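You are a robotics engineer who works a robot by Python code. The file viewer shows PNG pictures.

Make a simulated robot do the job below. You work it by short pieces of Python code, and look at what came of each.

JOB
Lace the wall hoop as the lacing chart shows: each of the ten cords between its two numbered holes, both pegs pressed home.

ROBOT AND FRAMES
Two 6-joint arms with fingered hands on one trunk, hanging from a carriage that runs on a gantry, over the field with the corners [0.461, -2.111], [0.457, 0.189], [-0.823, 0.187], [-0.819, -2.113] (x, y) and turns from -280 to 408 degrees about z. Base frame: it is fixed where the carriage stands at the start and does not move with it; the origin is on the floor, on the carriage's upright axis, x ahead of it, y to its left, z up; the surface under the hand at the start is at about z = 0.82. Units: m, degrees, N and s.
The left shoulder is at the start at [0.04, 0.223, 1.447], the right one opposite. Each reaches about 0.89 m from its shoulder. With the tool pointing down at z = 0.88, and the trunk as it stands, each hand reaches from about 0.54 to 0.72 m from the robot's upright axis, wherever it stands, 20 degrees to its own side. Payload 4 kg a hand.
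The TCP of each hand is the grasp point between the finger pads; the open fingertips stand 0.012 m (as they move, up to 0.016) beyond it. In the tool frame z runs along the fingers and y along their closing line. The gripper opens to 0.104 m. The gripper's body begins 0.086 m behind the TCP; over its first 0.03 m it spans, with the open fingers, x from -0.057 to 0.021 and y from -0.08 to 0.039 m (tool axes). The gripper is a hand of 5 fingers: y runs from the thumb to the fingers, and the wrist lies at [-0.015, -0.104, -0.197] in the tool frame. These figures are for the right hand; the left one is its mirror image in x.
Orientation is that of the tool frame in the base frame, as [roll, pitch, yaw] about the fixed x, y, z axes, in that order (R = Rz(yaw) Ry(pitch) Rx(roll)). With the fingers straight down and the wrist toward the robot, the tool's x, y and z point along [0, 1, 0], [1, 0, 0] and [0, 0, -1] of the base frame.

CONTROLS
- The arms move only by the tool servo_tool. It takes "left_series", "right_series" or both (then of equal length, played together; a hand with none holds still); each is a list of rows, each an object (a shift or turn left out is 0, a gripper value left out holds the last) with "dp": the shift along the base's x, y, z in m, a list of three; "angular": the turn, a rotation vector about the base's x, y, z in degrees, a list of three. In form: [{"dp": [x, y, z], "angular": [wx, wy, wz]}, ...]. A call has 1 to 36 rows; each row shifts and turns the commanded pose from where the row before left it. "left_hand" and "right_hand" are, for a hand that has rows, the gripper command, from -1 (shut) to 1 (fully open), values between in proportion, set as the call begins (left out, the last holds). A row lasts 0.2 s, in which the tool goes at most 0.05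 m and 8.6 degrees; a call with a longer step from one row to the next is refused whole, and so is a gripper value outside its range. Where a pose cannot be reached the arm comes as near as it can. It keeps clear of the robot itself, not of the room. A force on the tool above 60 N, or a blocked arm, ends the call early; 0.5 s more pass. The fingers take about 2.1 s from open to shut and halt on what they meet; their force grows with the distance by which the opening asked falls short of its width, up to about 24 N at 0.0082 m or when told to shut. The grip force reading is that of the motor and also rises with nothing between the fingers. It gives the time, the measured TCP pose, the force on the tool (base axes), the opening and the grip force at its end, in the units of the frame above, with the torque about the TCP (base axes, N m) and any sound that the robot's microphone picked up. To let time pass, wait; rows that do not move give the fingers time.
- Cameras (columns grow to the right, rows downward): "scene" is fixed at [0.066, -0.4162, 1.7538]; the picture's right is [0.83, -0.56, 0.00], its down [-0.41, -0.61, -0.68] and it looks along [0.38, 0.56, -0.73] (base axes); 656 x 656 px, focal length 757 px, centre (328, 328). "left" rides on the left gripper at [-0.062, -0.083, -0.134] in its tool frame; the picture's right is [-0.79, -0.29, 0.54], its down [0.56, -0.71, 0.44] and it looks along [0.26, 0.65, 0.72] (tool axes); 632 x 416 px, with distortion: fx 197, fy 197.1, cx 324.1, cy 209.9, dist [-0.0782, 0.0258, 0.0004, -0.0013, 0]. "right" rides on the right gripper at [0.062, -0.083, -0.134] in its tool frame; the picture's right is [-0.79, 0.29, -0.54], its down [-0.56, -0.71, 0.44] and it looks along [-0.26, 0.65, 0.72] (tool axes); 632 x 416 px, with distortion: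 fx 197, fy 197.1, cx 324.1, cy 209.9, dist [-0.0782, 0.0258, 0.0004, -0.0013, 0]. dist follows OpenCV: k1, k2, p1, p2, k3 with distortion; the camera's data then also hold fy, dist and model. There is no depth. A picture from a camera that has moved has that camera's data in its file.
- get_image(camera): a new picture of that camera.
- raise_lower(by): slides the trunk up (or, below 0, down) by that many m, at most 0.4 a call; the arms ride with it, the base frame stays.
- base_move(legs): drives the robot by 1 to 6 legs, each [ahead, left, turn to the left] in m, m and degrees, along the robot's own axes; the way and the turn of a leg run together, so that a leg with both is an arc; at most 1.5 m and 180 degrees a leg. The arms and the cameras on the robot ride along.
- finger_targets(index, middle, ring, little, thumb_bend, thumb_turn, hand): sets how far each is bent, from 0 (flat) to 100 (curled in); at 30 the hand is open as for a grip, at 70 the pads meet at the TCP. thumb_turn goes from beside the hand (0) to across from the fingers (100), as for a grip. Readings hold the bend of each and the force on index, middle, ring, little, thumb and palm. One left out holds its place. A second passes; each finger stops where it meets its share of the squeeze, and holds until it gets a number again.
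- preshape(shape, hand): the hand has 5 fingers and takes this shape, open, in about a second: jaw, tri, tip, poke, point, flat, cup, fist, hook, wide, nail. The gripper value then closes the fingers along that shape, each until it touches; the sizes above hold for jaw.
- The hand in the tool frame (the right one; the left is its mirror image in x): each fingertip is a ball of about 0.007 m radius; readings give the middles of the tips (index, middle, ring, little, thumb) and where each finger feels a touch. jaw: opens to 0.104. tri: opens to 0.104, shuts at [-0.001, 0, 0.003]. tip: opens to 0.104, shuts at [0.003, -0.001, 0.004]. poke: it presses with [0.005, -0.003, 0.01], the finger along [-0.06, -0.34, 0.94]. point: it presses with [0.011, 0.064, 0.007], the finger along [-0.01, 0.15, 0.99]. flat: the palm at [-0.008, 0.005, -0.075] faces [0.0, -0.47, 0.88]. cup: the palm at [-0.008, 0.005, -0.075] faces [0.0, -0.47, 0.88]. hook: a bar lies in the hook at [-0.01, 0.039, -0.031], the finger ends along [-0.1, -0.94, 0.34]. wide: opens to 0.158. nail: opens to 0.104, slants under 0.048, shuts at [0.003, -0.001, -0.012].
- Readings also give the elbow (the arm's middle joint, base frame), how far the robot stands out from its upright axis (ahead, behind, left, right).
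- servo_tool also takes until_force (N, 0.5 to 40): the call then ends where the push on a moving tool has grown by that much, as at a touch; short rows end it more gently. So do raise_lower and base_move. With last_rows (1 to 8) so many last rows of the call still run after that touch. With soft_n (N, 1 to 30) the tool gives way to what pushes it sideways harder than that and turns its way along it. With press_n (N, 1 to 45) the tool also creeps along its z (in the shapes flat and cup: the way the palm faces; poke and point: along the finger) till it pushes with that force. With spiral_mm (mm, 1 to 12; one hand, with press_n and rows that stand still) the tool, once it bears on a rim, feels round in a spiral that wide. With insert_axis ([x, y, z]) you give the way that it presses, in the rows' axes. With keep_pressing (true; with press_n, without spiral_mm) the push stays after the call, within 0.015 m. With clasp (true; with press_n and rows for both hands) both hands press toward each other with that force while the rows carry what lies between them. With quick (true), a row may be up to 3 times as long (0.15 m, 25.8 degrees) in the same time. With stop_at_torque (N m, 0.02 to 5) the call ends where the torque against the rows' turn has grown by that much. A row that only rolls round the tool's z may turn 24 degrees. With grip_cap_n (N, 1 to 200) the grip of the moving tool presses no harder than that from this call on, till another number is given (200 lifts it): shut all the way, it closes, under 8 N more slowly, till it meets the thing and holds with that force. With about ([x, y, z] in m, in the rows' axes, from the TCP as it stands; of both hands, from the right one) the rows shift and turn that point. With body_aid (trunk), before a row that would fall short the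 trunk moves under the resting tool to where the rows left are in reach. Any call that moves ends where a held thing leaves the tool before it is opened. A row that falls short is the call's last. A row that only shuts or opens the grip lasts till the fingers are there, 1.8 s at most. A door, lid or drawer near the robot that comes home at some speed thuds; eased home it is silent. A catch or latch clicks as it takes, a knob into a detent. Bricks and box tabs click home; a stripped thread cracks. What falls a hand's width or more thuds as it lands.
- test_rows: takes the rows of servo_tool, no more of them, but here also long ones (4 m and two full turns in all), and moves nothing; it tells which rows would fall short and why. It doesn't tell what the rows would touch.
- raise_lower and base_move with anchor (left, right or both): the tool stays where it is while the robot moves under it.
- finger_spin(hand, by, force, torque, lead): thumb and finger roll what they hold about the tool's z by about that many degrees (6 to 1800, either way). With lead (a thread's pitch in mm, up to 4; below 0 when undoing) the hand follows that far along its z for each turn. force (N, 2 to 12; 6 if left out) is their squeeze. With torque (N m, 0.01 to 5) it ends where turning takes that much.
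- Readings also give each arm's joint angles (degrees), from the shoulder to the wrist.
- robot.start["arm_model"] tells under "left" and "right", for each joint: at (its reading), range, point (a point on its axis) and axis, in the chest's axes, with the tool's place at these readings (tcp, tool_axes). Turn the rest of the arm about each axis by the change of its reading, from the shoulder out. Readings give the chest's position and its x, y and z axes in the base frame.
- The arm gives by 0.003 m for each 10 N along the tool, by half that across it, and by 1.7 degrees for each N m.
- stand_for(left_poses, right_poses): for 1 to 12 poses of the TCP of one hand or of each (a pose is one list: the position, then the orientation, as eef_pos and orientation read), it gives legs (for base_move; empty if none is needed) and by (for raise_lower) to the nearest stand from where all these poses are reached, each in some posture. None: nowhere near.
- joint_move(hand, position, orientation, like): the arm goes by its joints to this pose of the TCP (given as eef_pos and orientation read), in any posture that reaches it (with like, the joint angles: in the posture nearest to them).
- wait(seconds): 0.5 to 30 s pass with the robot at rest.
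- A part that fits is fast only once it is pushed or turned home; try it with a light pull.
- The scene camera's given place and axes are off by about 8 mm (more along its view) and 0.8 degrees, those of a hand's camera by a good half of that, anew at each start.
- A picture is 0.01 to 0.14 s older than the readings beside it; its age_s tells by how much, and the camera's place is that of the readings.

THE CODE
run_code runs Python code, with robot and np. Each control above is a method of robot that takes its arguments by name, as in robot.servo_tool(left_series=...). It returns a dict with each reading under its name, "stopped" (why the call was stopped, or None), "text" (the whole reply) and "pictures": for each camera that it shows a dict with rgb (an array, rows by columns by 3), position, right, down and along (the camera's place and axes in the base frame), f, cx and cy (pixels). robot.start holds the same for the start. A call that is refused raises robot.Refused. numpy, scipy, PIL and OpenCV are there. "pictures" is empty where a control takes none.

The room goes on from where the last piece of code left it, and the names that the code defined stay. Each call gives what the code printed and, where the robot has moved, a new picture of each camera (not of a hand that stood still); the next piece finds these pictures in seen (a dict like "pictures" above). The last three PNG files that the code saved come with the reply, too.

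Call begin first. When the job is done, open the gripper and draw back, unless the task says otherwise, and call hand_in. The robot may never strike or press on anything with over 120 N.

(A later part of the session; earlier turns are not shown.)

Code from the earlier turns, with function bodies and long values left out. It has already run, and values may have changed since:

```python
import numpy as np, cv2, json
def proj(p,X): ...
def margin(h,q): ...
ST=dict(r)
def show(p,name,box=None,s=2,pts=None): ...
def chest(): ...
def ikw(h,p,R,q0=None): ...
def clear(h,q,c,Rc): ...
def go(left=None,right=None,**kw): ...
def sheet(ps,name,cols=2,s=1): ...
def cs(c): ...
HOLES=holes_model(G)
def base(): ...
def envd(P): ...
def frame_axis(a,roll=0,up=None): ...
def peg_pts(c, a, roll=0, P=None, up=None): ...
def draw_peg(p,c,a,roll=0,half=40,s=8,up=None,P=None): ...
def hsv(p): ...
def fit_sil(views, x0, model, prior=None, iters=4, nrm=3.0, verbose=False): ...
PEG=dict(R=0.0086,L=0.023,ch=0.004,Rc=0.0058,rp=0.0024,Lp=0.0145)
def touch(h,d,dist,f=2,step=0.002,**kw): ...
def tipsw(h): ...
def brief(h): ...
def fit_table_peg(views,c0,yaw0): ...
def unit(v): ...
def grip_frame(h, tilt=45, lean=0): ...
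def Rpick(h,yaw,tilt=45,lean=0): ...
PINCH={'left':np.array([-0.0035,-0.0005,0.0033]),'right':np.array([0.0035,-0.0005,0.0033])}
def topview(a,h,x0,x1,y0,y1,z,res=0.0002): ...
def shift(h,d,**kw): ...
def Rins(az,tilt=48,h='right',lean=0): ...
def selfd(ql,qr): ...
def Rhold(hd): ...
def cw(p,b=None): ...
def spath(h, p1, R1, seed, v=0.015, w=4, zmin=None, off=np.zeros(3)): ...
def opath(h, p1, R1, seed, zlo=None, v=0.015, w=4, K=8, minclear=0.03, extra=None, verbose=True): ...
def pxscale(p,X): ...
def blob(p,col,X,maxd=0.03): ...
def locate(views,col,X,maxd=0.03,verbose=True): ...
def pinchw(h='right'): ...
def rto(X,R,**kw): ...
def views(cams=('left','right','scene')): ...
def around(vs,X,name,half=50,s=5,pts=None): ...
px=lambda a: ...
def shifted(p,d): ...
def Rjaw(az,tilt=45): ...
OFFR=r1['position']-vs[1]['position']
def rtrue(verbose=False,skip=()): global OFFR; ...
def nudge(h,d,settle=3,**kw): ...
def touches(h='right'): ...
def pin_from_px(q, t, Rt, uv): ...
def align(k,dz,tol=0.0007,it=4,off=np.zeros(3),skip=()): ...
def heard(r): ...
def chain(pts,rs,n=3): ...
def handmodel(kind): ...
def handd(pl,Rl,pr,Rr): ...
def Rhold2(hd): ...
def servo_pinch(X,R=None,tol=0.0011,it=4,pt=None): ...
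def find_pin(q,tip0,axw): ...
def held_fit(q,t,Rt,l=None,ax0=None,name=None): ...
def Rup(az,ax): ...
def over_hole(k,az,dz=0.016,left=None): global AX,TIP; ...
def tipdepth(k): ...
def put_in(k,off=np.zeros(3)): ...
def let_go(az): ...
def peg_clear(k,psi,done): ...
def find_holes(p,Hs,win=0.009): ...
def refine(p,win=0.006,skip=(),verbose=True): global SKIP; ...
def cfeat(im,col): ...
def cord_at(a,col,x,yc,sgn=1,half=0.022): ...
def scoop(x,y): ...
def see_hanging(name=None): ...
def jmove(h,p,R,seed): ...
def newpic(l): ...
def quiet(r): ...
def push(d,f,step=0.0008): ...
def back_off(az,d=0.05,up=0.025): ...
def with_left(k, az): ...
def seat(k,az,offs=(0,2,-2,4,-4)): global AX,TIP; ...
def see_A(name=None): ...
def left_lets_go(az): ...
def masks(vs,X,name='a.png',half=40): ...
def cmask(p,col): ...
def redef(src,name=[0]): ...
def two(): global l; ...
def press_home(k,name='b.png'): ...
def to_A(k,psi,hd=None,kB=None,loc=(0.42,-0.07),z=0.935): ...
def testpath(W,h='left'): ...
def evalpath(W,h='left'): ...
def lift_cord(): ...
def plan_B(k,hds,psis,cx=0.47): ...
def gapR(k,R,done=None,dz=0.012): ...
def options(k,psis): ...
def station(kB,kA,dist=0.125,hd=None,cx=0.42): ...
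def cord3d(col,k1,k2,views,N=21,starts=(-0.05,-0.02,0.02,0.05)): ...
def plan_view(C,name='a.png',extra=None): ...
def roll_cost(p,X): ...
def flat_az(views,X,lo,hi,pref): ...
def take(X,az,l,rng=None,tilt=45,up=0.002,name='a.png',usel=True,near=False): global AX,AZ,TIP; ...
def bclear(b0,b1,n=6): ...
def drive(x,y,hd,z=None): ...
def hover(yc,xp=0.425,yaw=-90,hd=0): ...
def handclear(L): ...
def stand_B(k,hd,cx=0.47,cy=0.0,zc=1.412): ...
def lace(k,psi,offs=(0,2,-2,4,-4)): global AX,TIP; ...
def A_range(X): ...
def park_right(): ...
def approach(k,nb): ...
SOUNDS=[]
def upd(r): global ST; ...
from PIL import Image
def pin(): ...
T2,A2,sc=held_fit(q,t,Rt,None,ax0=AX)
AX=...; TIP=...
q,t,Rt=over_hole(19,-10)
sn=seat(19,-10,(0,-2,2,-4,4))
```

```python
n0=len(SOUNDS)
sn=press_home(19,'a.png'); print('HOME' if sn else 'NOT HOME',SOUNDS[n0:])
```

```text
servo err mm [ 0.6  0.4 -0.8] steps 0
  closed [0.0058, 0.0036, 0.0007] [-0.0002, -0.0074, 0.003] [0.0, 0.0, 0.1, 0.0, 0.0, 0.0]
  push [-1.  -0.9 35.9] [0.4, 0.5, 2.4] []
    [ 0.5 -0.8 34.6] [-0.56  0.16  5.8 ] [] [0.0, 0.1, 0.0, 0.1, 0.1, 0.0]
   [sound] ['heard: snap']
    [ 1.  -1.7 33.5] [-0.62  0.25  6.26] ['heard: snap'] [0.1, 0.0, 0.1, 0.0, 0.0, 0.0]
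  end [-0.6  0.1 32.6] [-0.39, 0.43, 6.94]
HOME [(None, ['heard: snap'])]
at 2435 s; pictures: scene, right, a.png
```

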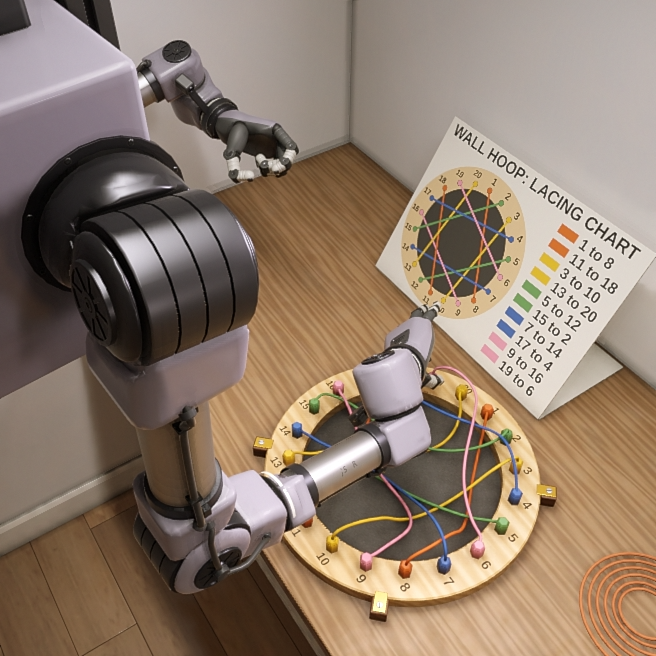

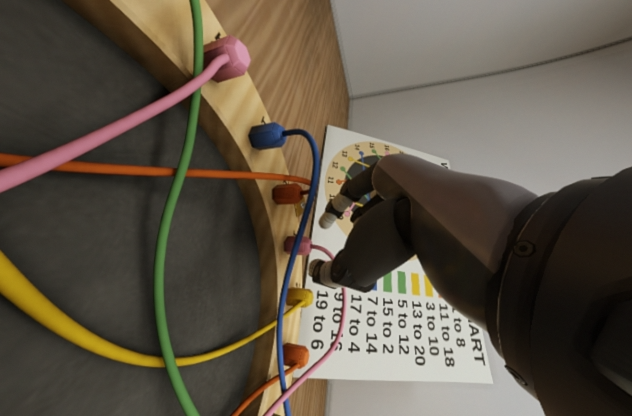

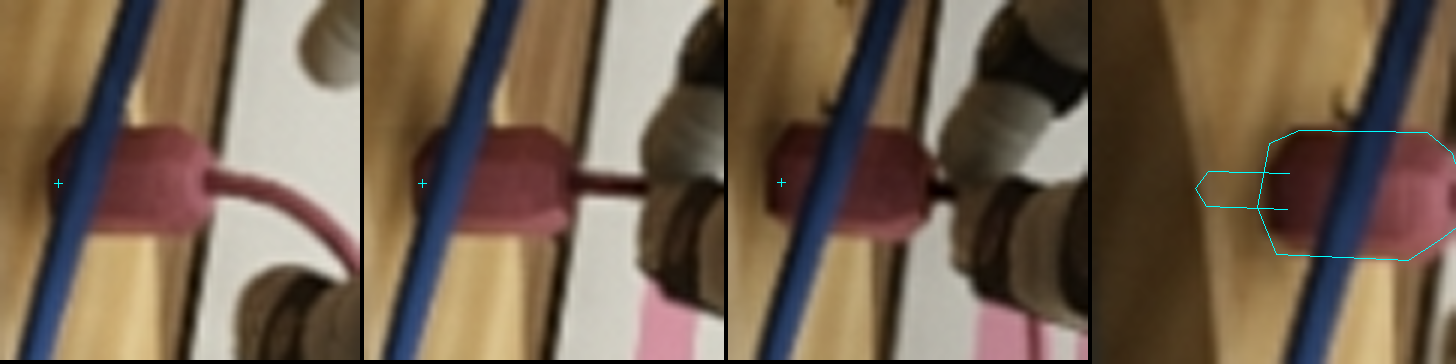

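```python
back_off(-25,d=0.022,up=0.025); q1=robot.get_image(camera='right')['pictures']['right']; print(ST['right_contact_force'],ST['right_finger forces'])
back_off(-25,d=0.02,up=0.03); print(ST['right_contact_force'],ST['right_finger forces']); pin()
Image.fromarray(q1['rgb']).save('/tmp/q1.png')
```

```text
[0.5, 0.6, -0.2] [0.0, 0.1, 0.0, 0.0, 0.0, 0.1]
[0.1, -0.2, 0.0] [0.0, 0.1, 0.1, 0.1, 0.0, 0.1]
  pinch [0.568 0.13  0.933] from 6: 0.275 [ -16.   -4.  106. -146.   41.   83.] [0.0, 0.1, 0.1, 0.1, 0.0, 0.1]
at 2439 s; pictures: scene, right, q1.png
```

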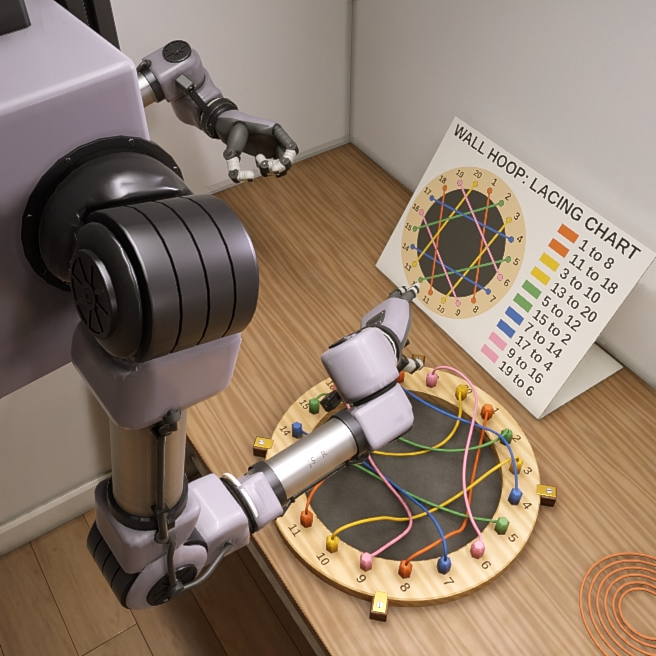

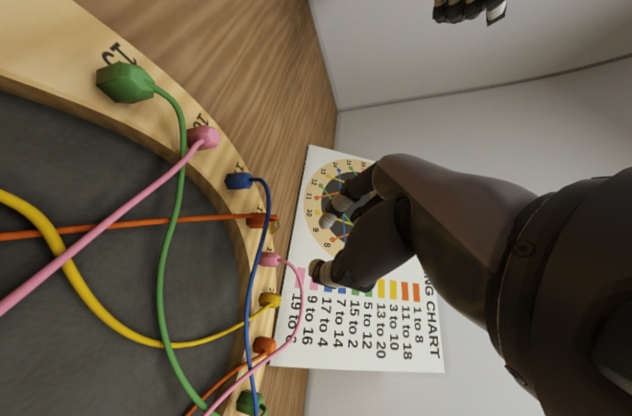

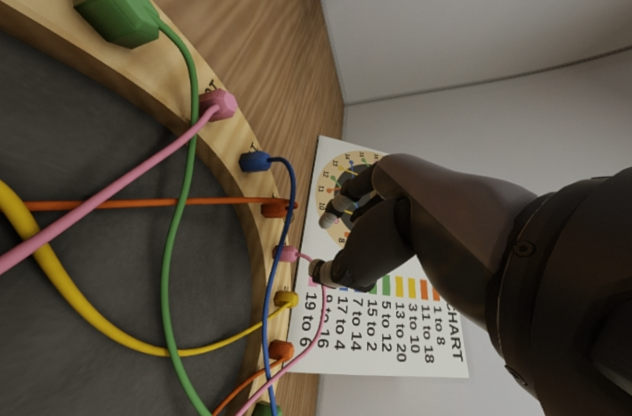

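```python
shift('right',[0,0,0.04],v=0.015)
park_right(); pin()
print(drive(-0.10,0.15,0))
```

```text
pinch [0.492 0.064 0.991] from 6: 0.194 [-12.  25. 103. -94.  75.  47.] [0.1, 0.0, 0.0, 0.0, 0.0, 0.1]
  drive clearance (0.06474027260862218, 'wally', 10, 'left') 
[-0.1003  0.1457  0.3     1.4159]
at 2446 s; pictures: scene, right, left
```

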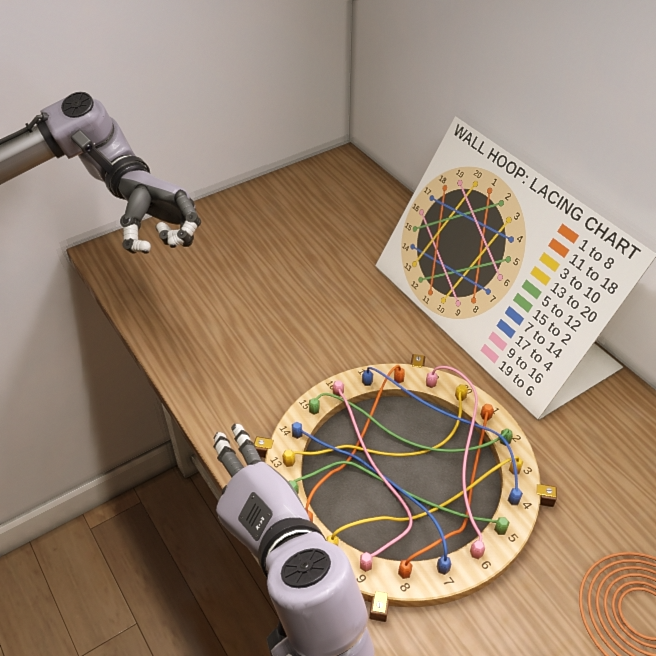

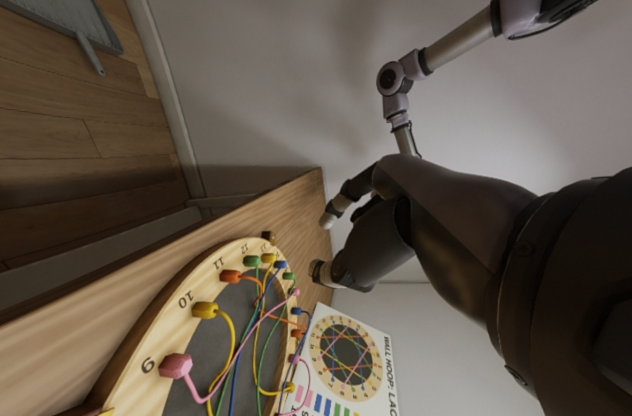

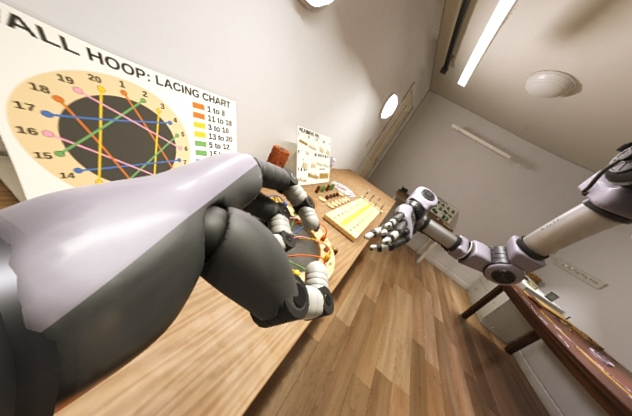

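```python
print(drive(-0.22,0.15,0))
ps=[cs('scene') for i in range(3)]
sc_=dict(ps[0]); sc_['rgb']=np.mean([p['rgb'] for p in ps],0).astype(np.uint8)
show(sc_,'a.png',(245,340,565,625),4.5)
show(sc_,'b.png',(370,110,656,420),4)
print(ST['text'] if 'text' in ST else '')
```

```text
drive clearance (0.11213174543715038, 'wally', 4, 'left') 
[-0.2169  0.1525  0.4     1.4154]
t: 2447.6
left_eef_pos: [0.1797, 0.3521, 1.098]
left_orientation: [152.5, 67.9, 29.3]
left_contact_force: [-0.6, 0.2, 0.2]
left_moment: [-0.01, -0.01, 0.01]
left_grip_width: 0.0275
left_gripper_force: 0.0
left_shape: nail
left_bend: [70.0, 93.0, 95.0, 96.0, 50.0, 100.0]
left_finger forces: [0.0, 0.1, 0.0, 0.1, 0.0, 0.1]
left_fingertips: [[-0.007, 0.0218, -0.0112], [0.0098, -0.0038, -0.0473], [0.0259, -0.0067, -0.055], [0.042, -0.0108, -0.0622], [-0.0011, -0.0224, -0.0138]]
left_joint angles: [5.4, 35.4, 0.0, 100.8, 114.4, -81.3, -4.2]
left_elbow: [-0.1264, 0.5739, 1.1398]
right_eef_pos: [0.1437, 0.0041, 0.9954]
right_orientation: [166.2, 42.9, -162.1]
right_contact_force: [-0.6, 0.2, 0.1]
right_moment: [-0.03, 0.0, 0.02]
right_grip_width: 0.0323
right_gripper_force: 0.1
right_shape: fingers
right_bend: [57.0, 100.0, 10.0, 9.0, 53.0, 100.0]
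right_finger forces: [0.1, 0.0, 0.1, 0.0, 0.0, 0.0]
right_fingertips: [[0.0078, 0.0242, 0.0038], [-0.01, -0.0068, -0.0579], [-0.0341, 0.0856, -0.0129], [-0.0584, 0.0682, -0.0284], [-0.0007, -0.0226, 0.0028]]
right_joint angles: [-12.5, 25.2, 0.0, 102.8, -93.9, 74.7, 47.1]
right_elbow: [-0.2144, -0.216, 1.105]
trunk travel left (down, up): [-0.669, 0.131]
robot x, y, heading: [-0.2169, 0.1525, 0.4]
stands out: [0.485, 0.094, 0.492, 0.435]
chest position: [-0.2192, 0.1525, 1.4154]
chest axes: [[1.0, 0.0062, -0.0002], [-0.0062, 1.0, 0.0], [0.0002, 0.0, 1.0]]
at 2448 s; pictures: scene, right, left, a.png, b.png
```

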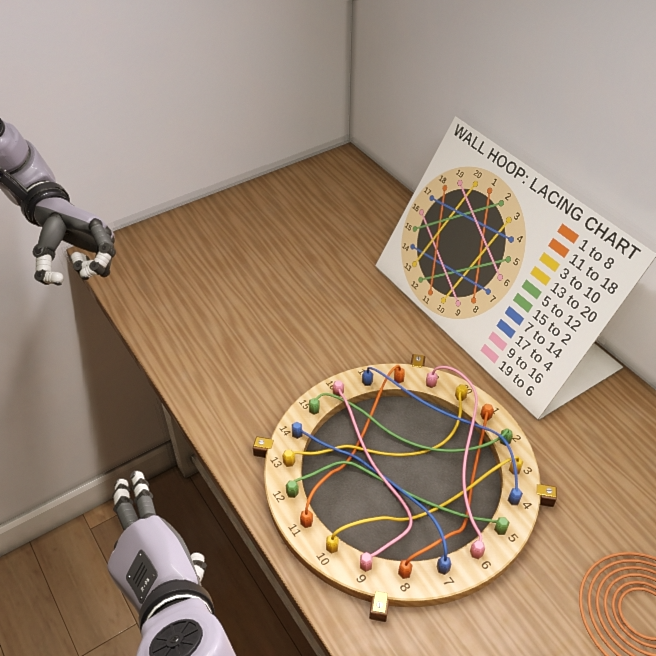

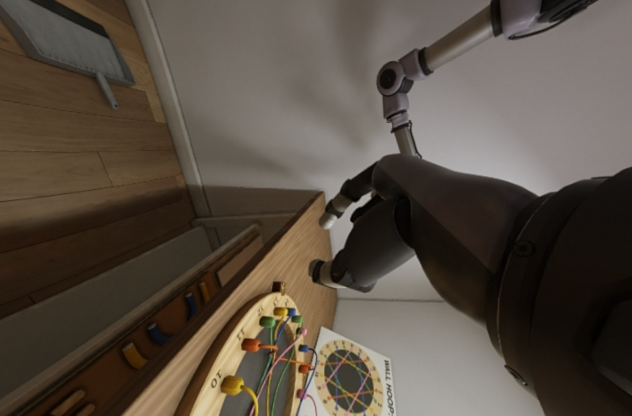

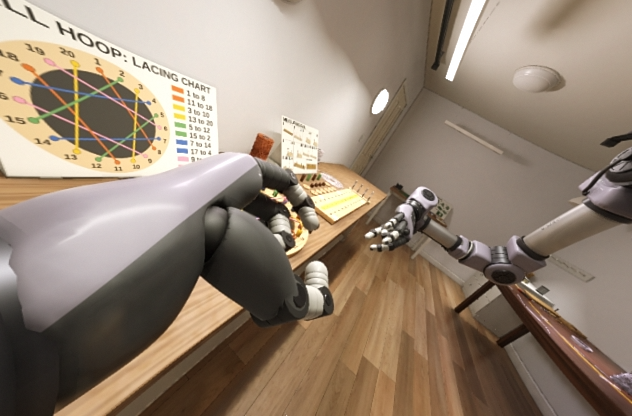

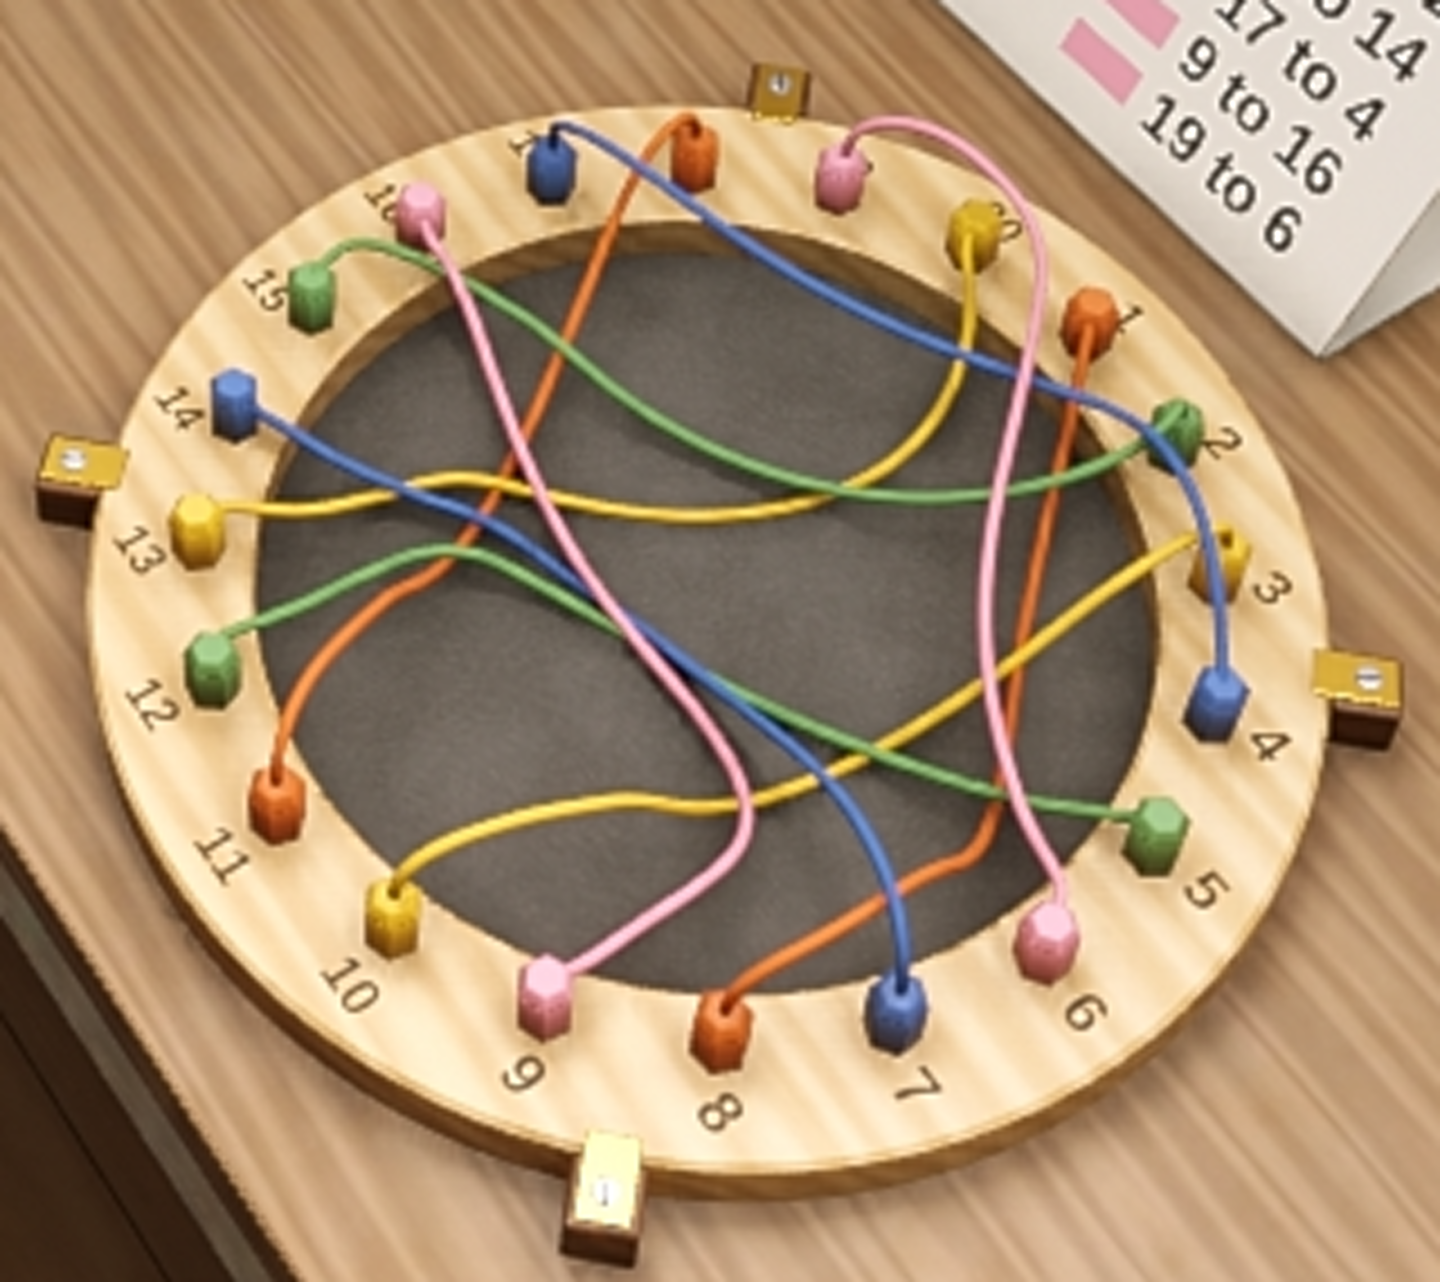

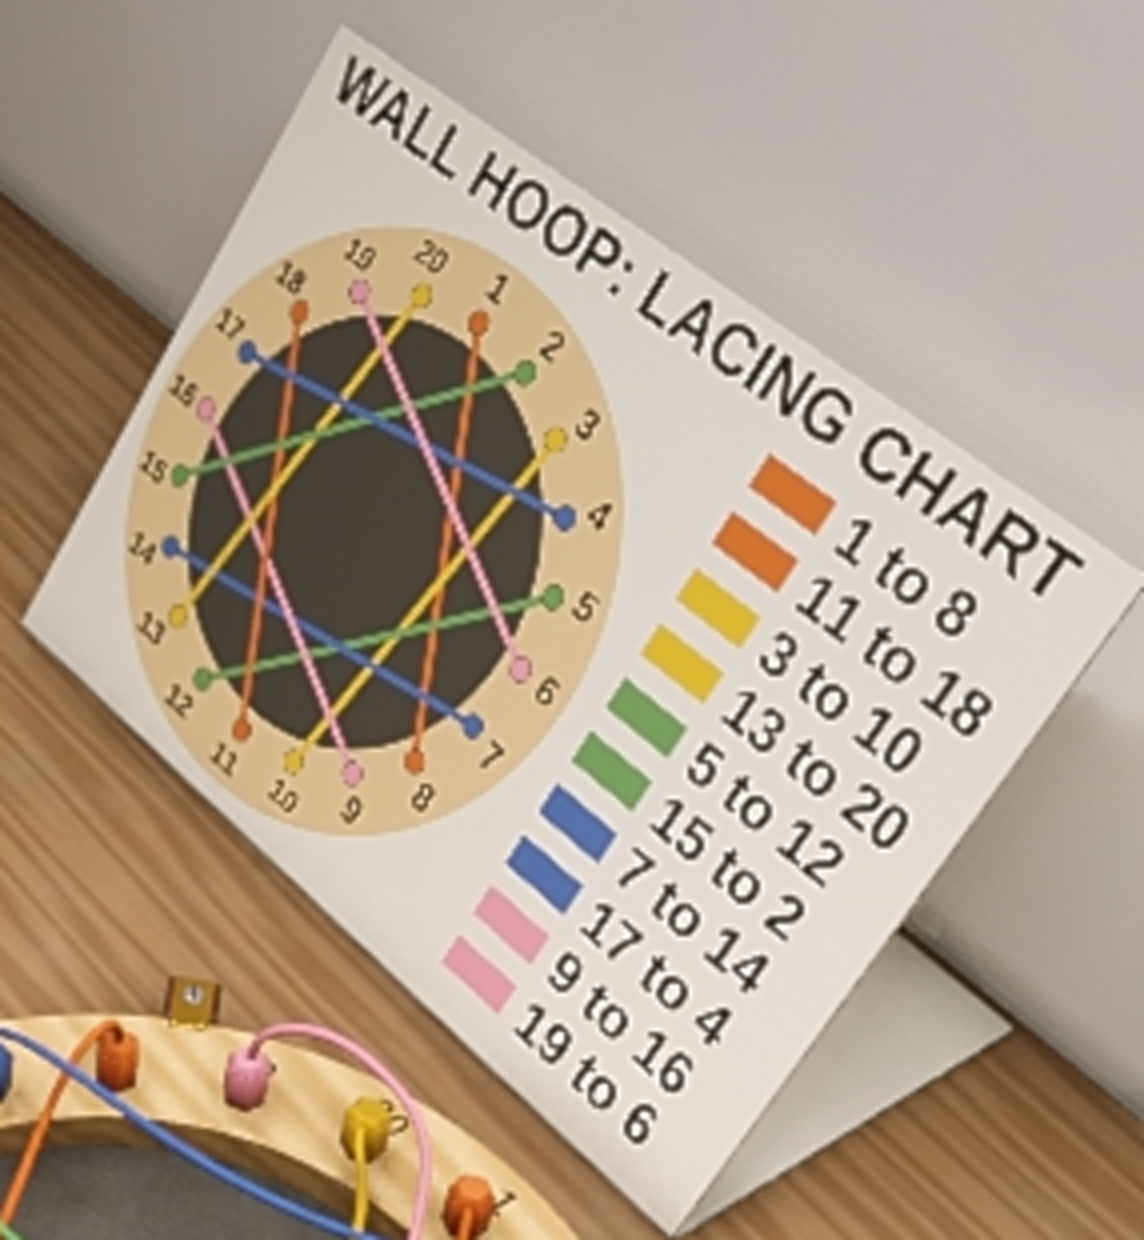

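```python
ps=[cs('scene') for i in range(6)]
sc_=dict(ps[0]); sc_['rgb']=np.mean([p['rgb'] for p in ps],0).astype(np.uint8)
ims=[]
for k in range(1,21):
    im=draw_peg(sc_,HOLES[k-1]+[0,0,0.0115],[0,0,-1],half=15,s=9).copy(); cv2.putText(im,str(k),(5,25),0,0.9,(0,0,255),2); ims.append(im)
sheet(ims,'a.png',5)
print(PEG)
```

```text
        return shifted(p,OFFR) if p['cam']=='right' else p0
    Rc=Rcam(p0)
{'R': 0.0086, 'L': 0.023, 'ch': 0.004, 'Rc': 0.0058, 'rp': 0.0024, 'Lp': 0.0145}
at 2448 s; pictures: a.png
```

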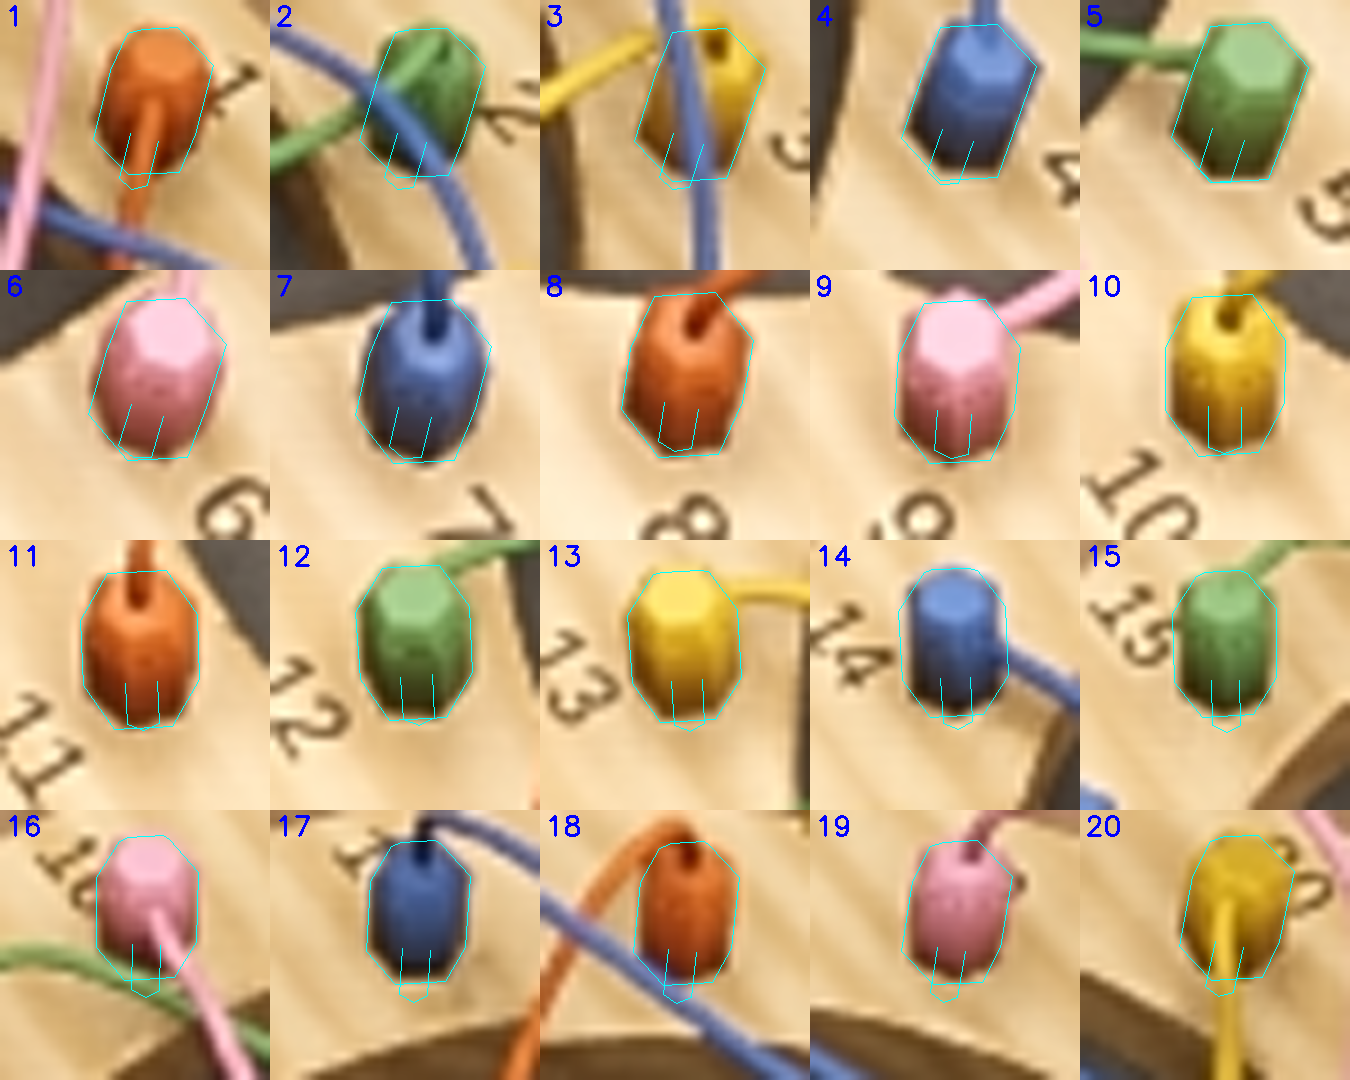

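```python
V=[sc_]
print(drive(0.10,0.03,0))
for loc,az in (((0.40,-0.13,1.00),25),((0.46,-0.10,1.0),5)):
    b=base(); go(right=(cw(loc),Rins(b[2]+az,45)),v=0.02); q,t,Rt=rtrue(); V.append(q)
print(drive(0.12,0.13,0)); q,t,Rt=rtrue(); V.append(q)
print(drive(0.12,-0.04,0)); q,t,Rt=rtrue(); V.append(q)
sheet(V[1:],'b.png',2,s=1.3)
```

```text
drive clearance (0.10947031119882883, 'wally', 4, 'left') 
[0.1011 0.0295 1.1    1.4142]
  drive clearance (0.130858704308854, 'wally', 4, 'left') 
[ 0.121   0.1263 -0.6     1.4156]
  drive clearance (0.13736780944016186, 'wally', 4, 'left') 
[ 0.122  -0.0414 -0.5     1.4158]
at 2457 s; pictures: scene, right, left, b.png
```

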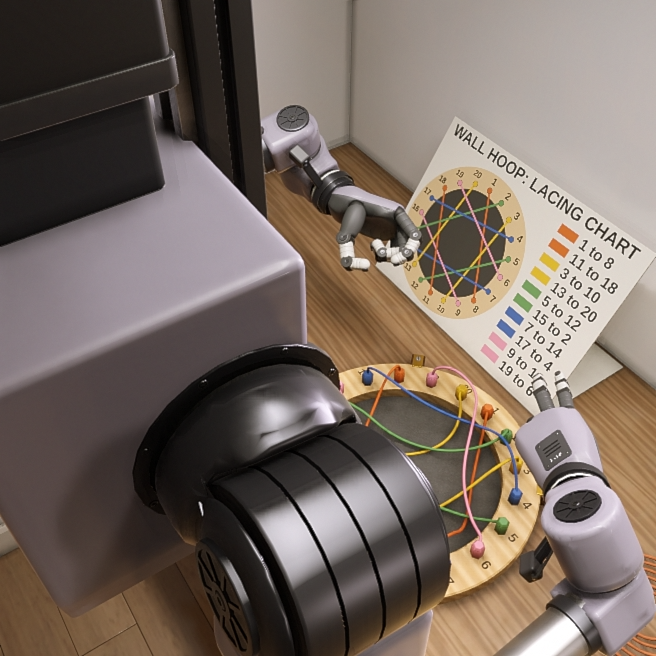

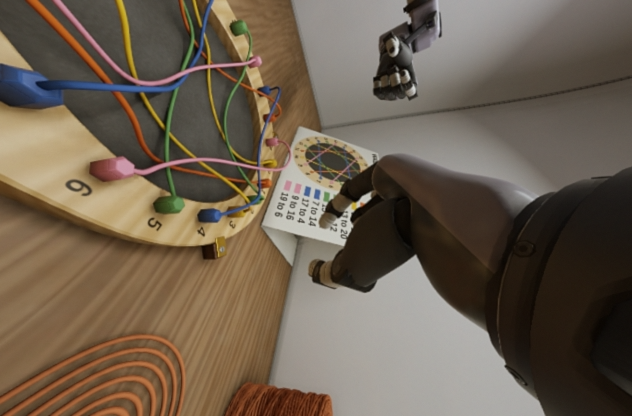

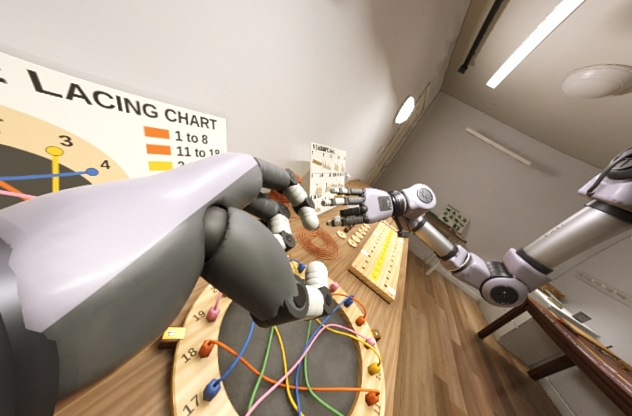

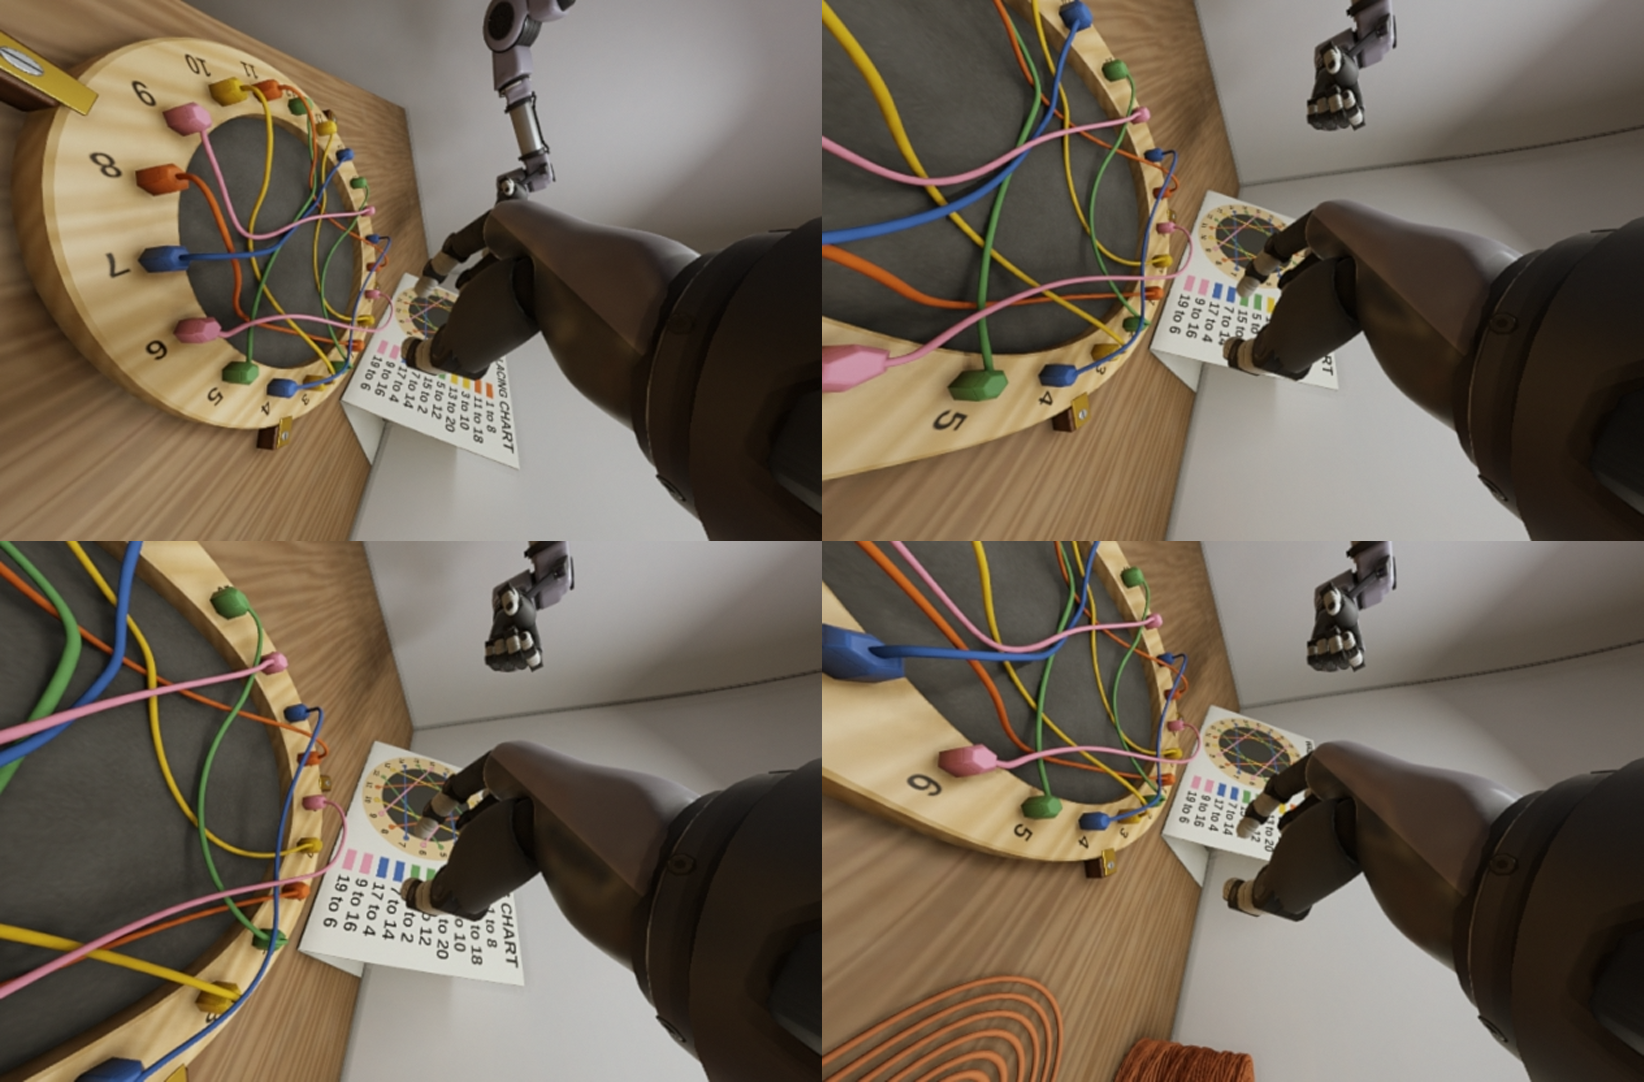

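```python
Cb,cb=cord3d('blue',17,4,V,starts=(0.02,0.05,-0.02,-0.05)); Cp,cp=cord3d('pink',19,6,V,starts=(0.02,0.04,-0.02,-0.04)); print(cb,cp)
plan_view([(Cb,(0,0,255)),(Cp,(255,100,180))],'a.png')
ims=[]
for p in V:
    U=proj(p,np.vstack([Cb,Cp])); box=(U[:,0].min()-15,U[:,1].min()-15,U[:,0].max()+15,U[:,1].max()+15)
    s=700/max(min(box[2],632)-max(box[0],0),min(box[3],656)-max(box[1],0)); ims.append(show(p,None,box,min(s,3),U))
sheet(ims,'b.png',3)
```

```text
43.981049896900174 32.613945417706525
at 2457 s; pictures: a.png
```

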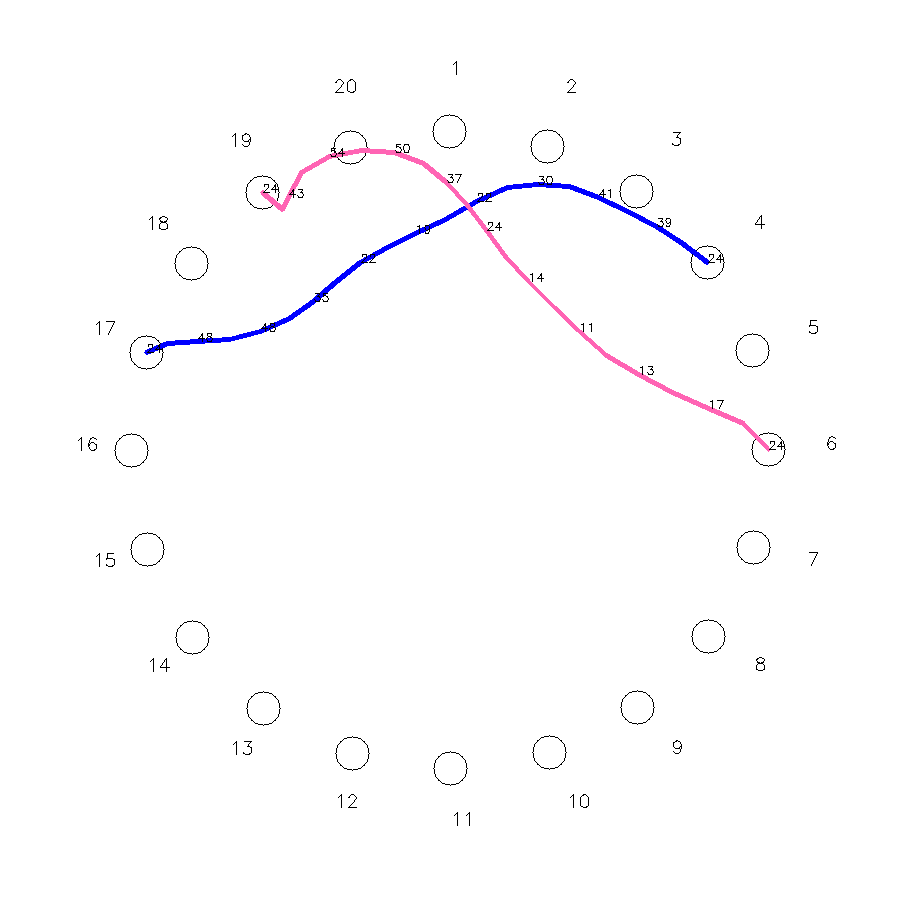

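```python
print(Cp[:9].round(4)); 
X=(Cp[5]+Cp[6])/2; d=Cp[5]-Cp[6]; print(X,np.degrees(np.arctan2(d[1],d[0])))
print(drive(0.12,0.08,8))
for az in (40,50,60):
    R=Rins(az,45)
    for m in (X+[0,0,0.06],X-[0,0,0.004],X+[-0.035,0.015,-0.006]):
        q,ok=ikw('right',m-R@PINCH['right'],R); print(az,ok,q.round(),round(margin('right',q)),'clear %.3f %s'%clear('right',q,*chest())[:2])
```

```text
[[0.6109 0.1225 0.8664]
 [0.6023 0.1124 0.872 ]
 [0.6086 0.1093 0.8854]
 [0.6209 0.1027 0.8943]
 [0.6291 0.089  0.8966]
 [0.6318 0.0729 0.8954]
 [0.6309 0.0566 0.8921]
 [0.6255 0.0421 0.8867]
 [0.6158 0.0305 0.8798]]
[0.6314 0.0648 0.8938] 86.86011313043096
  drive clearance (0.14655135007430425, 'wally', 10, 'left') 
[0.1201 0.0878 7.9    1.4166]
40 True [  11.    8.   75. -109.   77.   42.] 16 clear 0.107 chart
40 True [  12.    7.   62. -107.   73.   30.] 15 clear 0.062 hoop
40 True [   6.    5.   69. -109.   72.   32.] 13 clear 0.060 hoop
50 True [  16.    8.   67. -109.   86.   35.] 16 clear 0.099 chart
50 True [  18.    7.   53. -109.   82.   24.] 15 clear 0.062 hoop
50 True [  11.    6.   62. -110.   81.   26.] 14 clear 0.060 hoop
60 True [  22.    8.   59. -111.   95.   28.] 16 clear 0.073 chart
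60 True [  24.    7.   43. -112.   89.   16.] 15 clear 0.053 chart
60 True [  17.    6.   54. -113.   89.   20.] 14 clear 0.060 hoop
at 2459 s; pictures: scene, right, left
```

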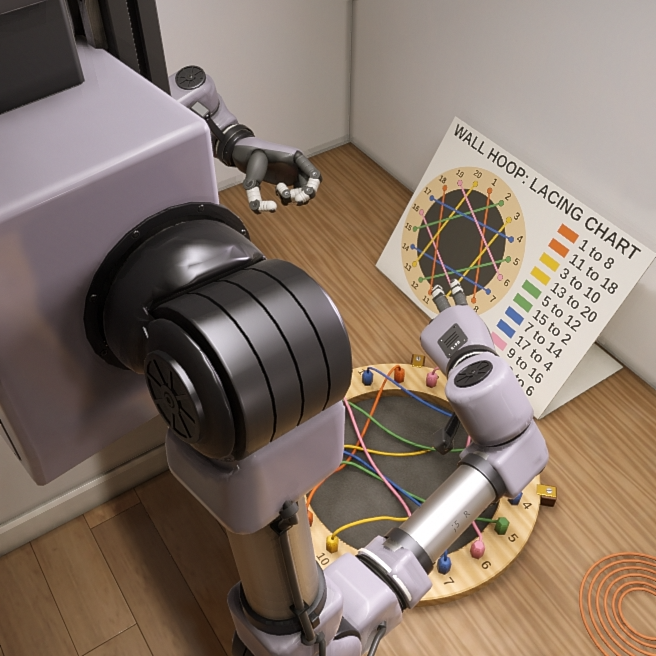

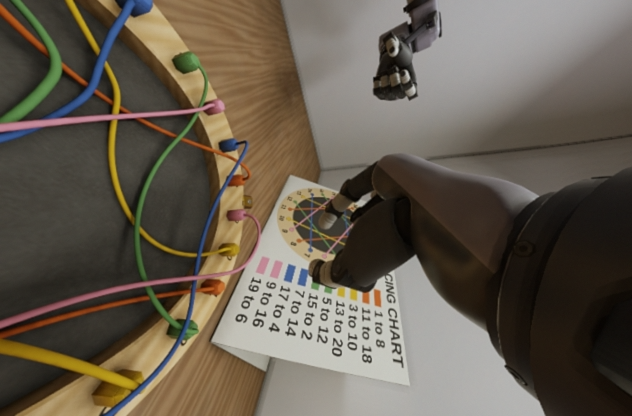

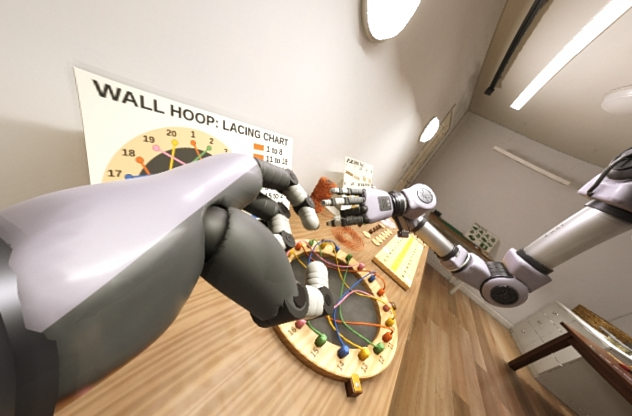

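```python
R=Rins(50,45); X=Cp[6].copy()
rto(np.r_[X[:2],0.945]-OFFR,R,v=0.015,w=4); q1,t,Rt=rtrue()
quiet(robot.finger_targets(index=62,thumb_bend=62,hand='right')); quiet(robot.wait(seconds=0.5))
rto(np.r_[X[:2],0.912]-OFFR,R,v=0.008); q2,t,Rt=rtrue()
print((np.array(ST['right_fingertips'])@Rt.T+t).round(3),ST['right_contact_force'])
around([q1,q2],X,'a.png',70,5,Cp[:12])
```

```text
[[0.619 0.072 0.914]
 [0.619 0.026 0.965]
 [0.592 0.128 0.966]
 [0.612 0.116 0.99 ]
 [0.646 0.047 0.913]] [-0.1, -0.1, 0.0]
at 2465 s; pictures: scene, right, a.png
```

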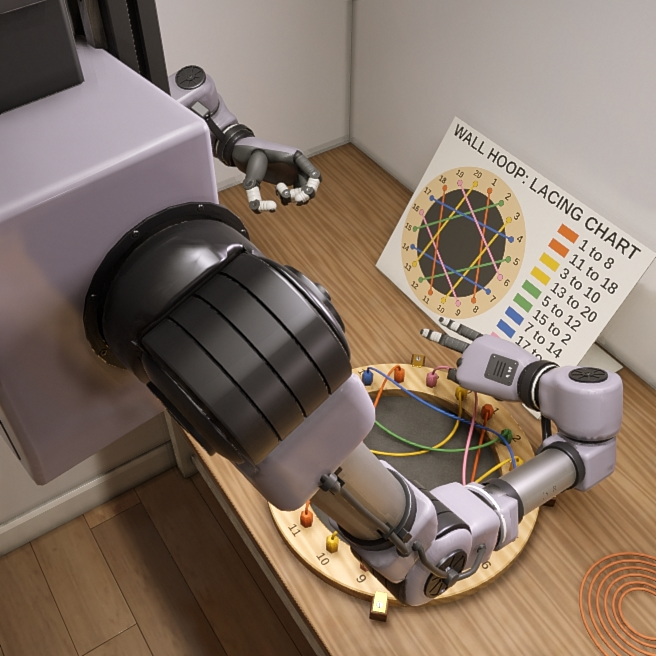

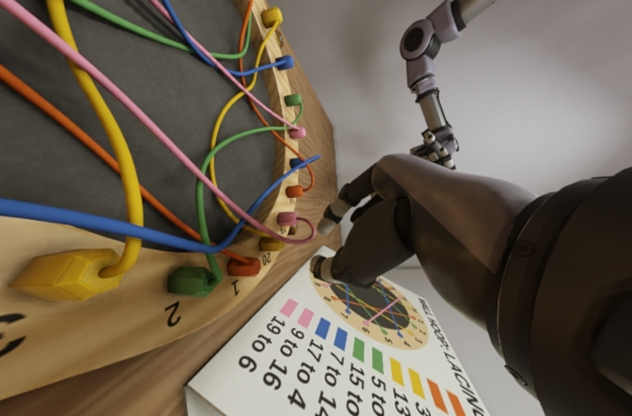

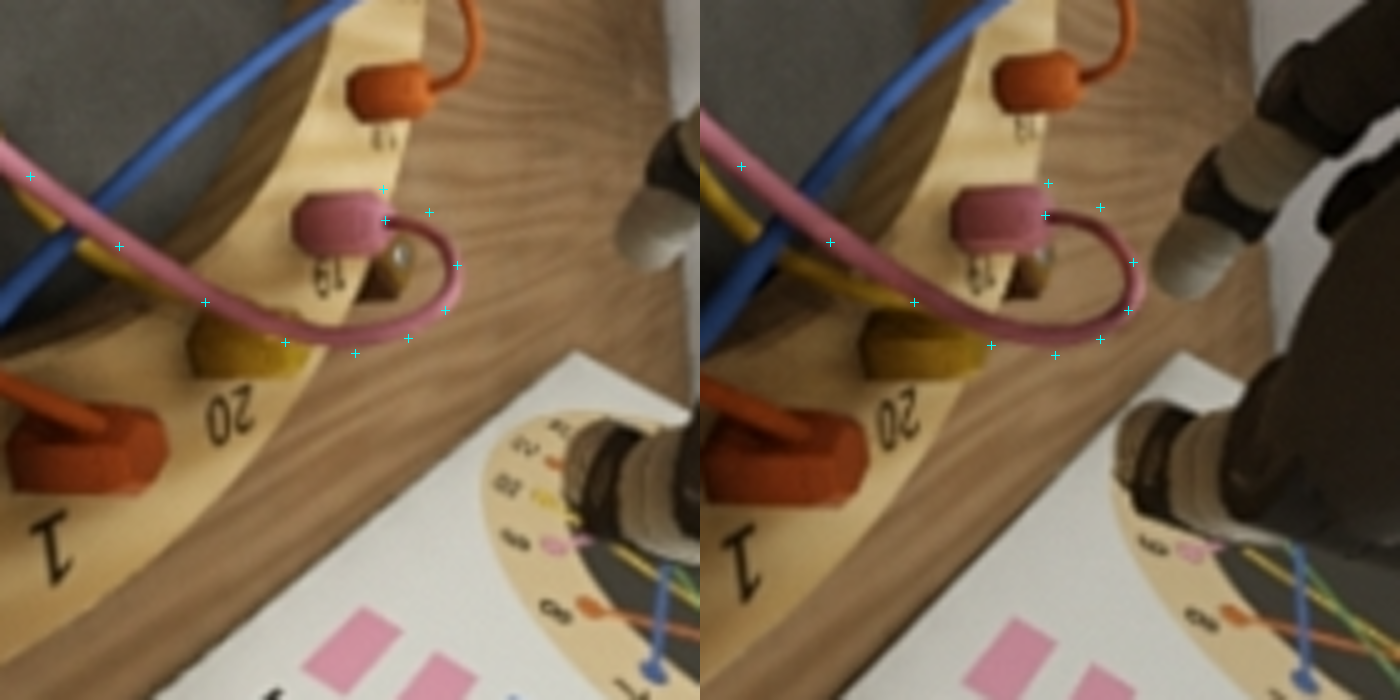

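```python
shift('right',[0,0,-0.028],v=0.006); q1,t,Rt=rtrue(); print((np.array(ST['right_fingertips'])@Rt.T+t).round(3)[[0,4]],ST['right_contact_force'])
r=upd(robot.servo_tool(right_series=[{'dp':[-0.004,0.001,0.0]}]*13+[{}]*2,until_force=3.5)); print(r['stopped'])
q2,t,Rt=rtrue(); print((np.array(ST['right_fingertips'])@Rt.T+t).round(3)[[0,4]],ST['right_contact_force'],ST['right_finger forces'])
around([q1,q2],X+[-0.015,0,0],'a.png',70,5)
```

```text
[[0.618 0.071 0.885]
 [0.646 0.047 0.884]] [0.2, -0.9, -0.1]
None
[[0.566 0.084 0.886]
 [0.593 0.059 0.885]] [-0.4, 0.1, 0.6] [0.1, 0.1, 0.0, 0.0, 0.0, 0.1]
at 2471 s; pictures: scene, right, a.png
```

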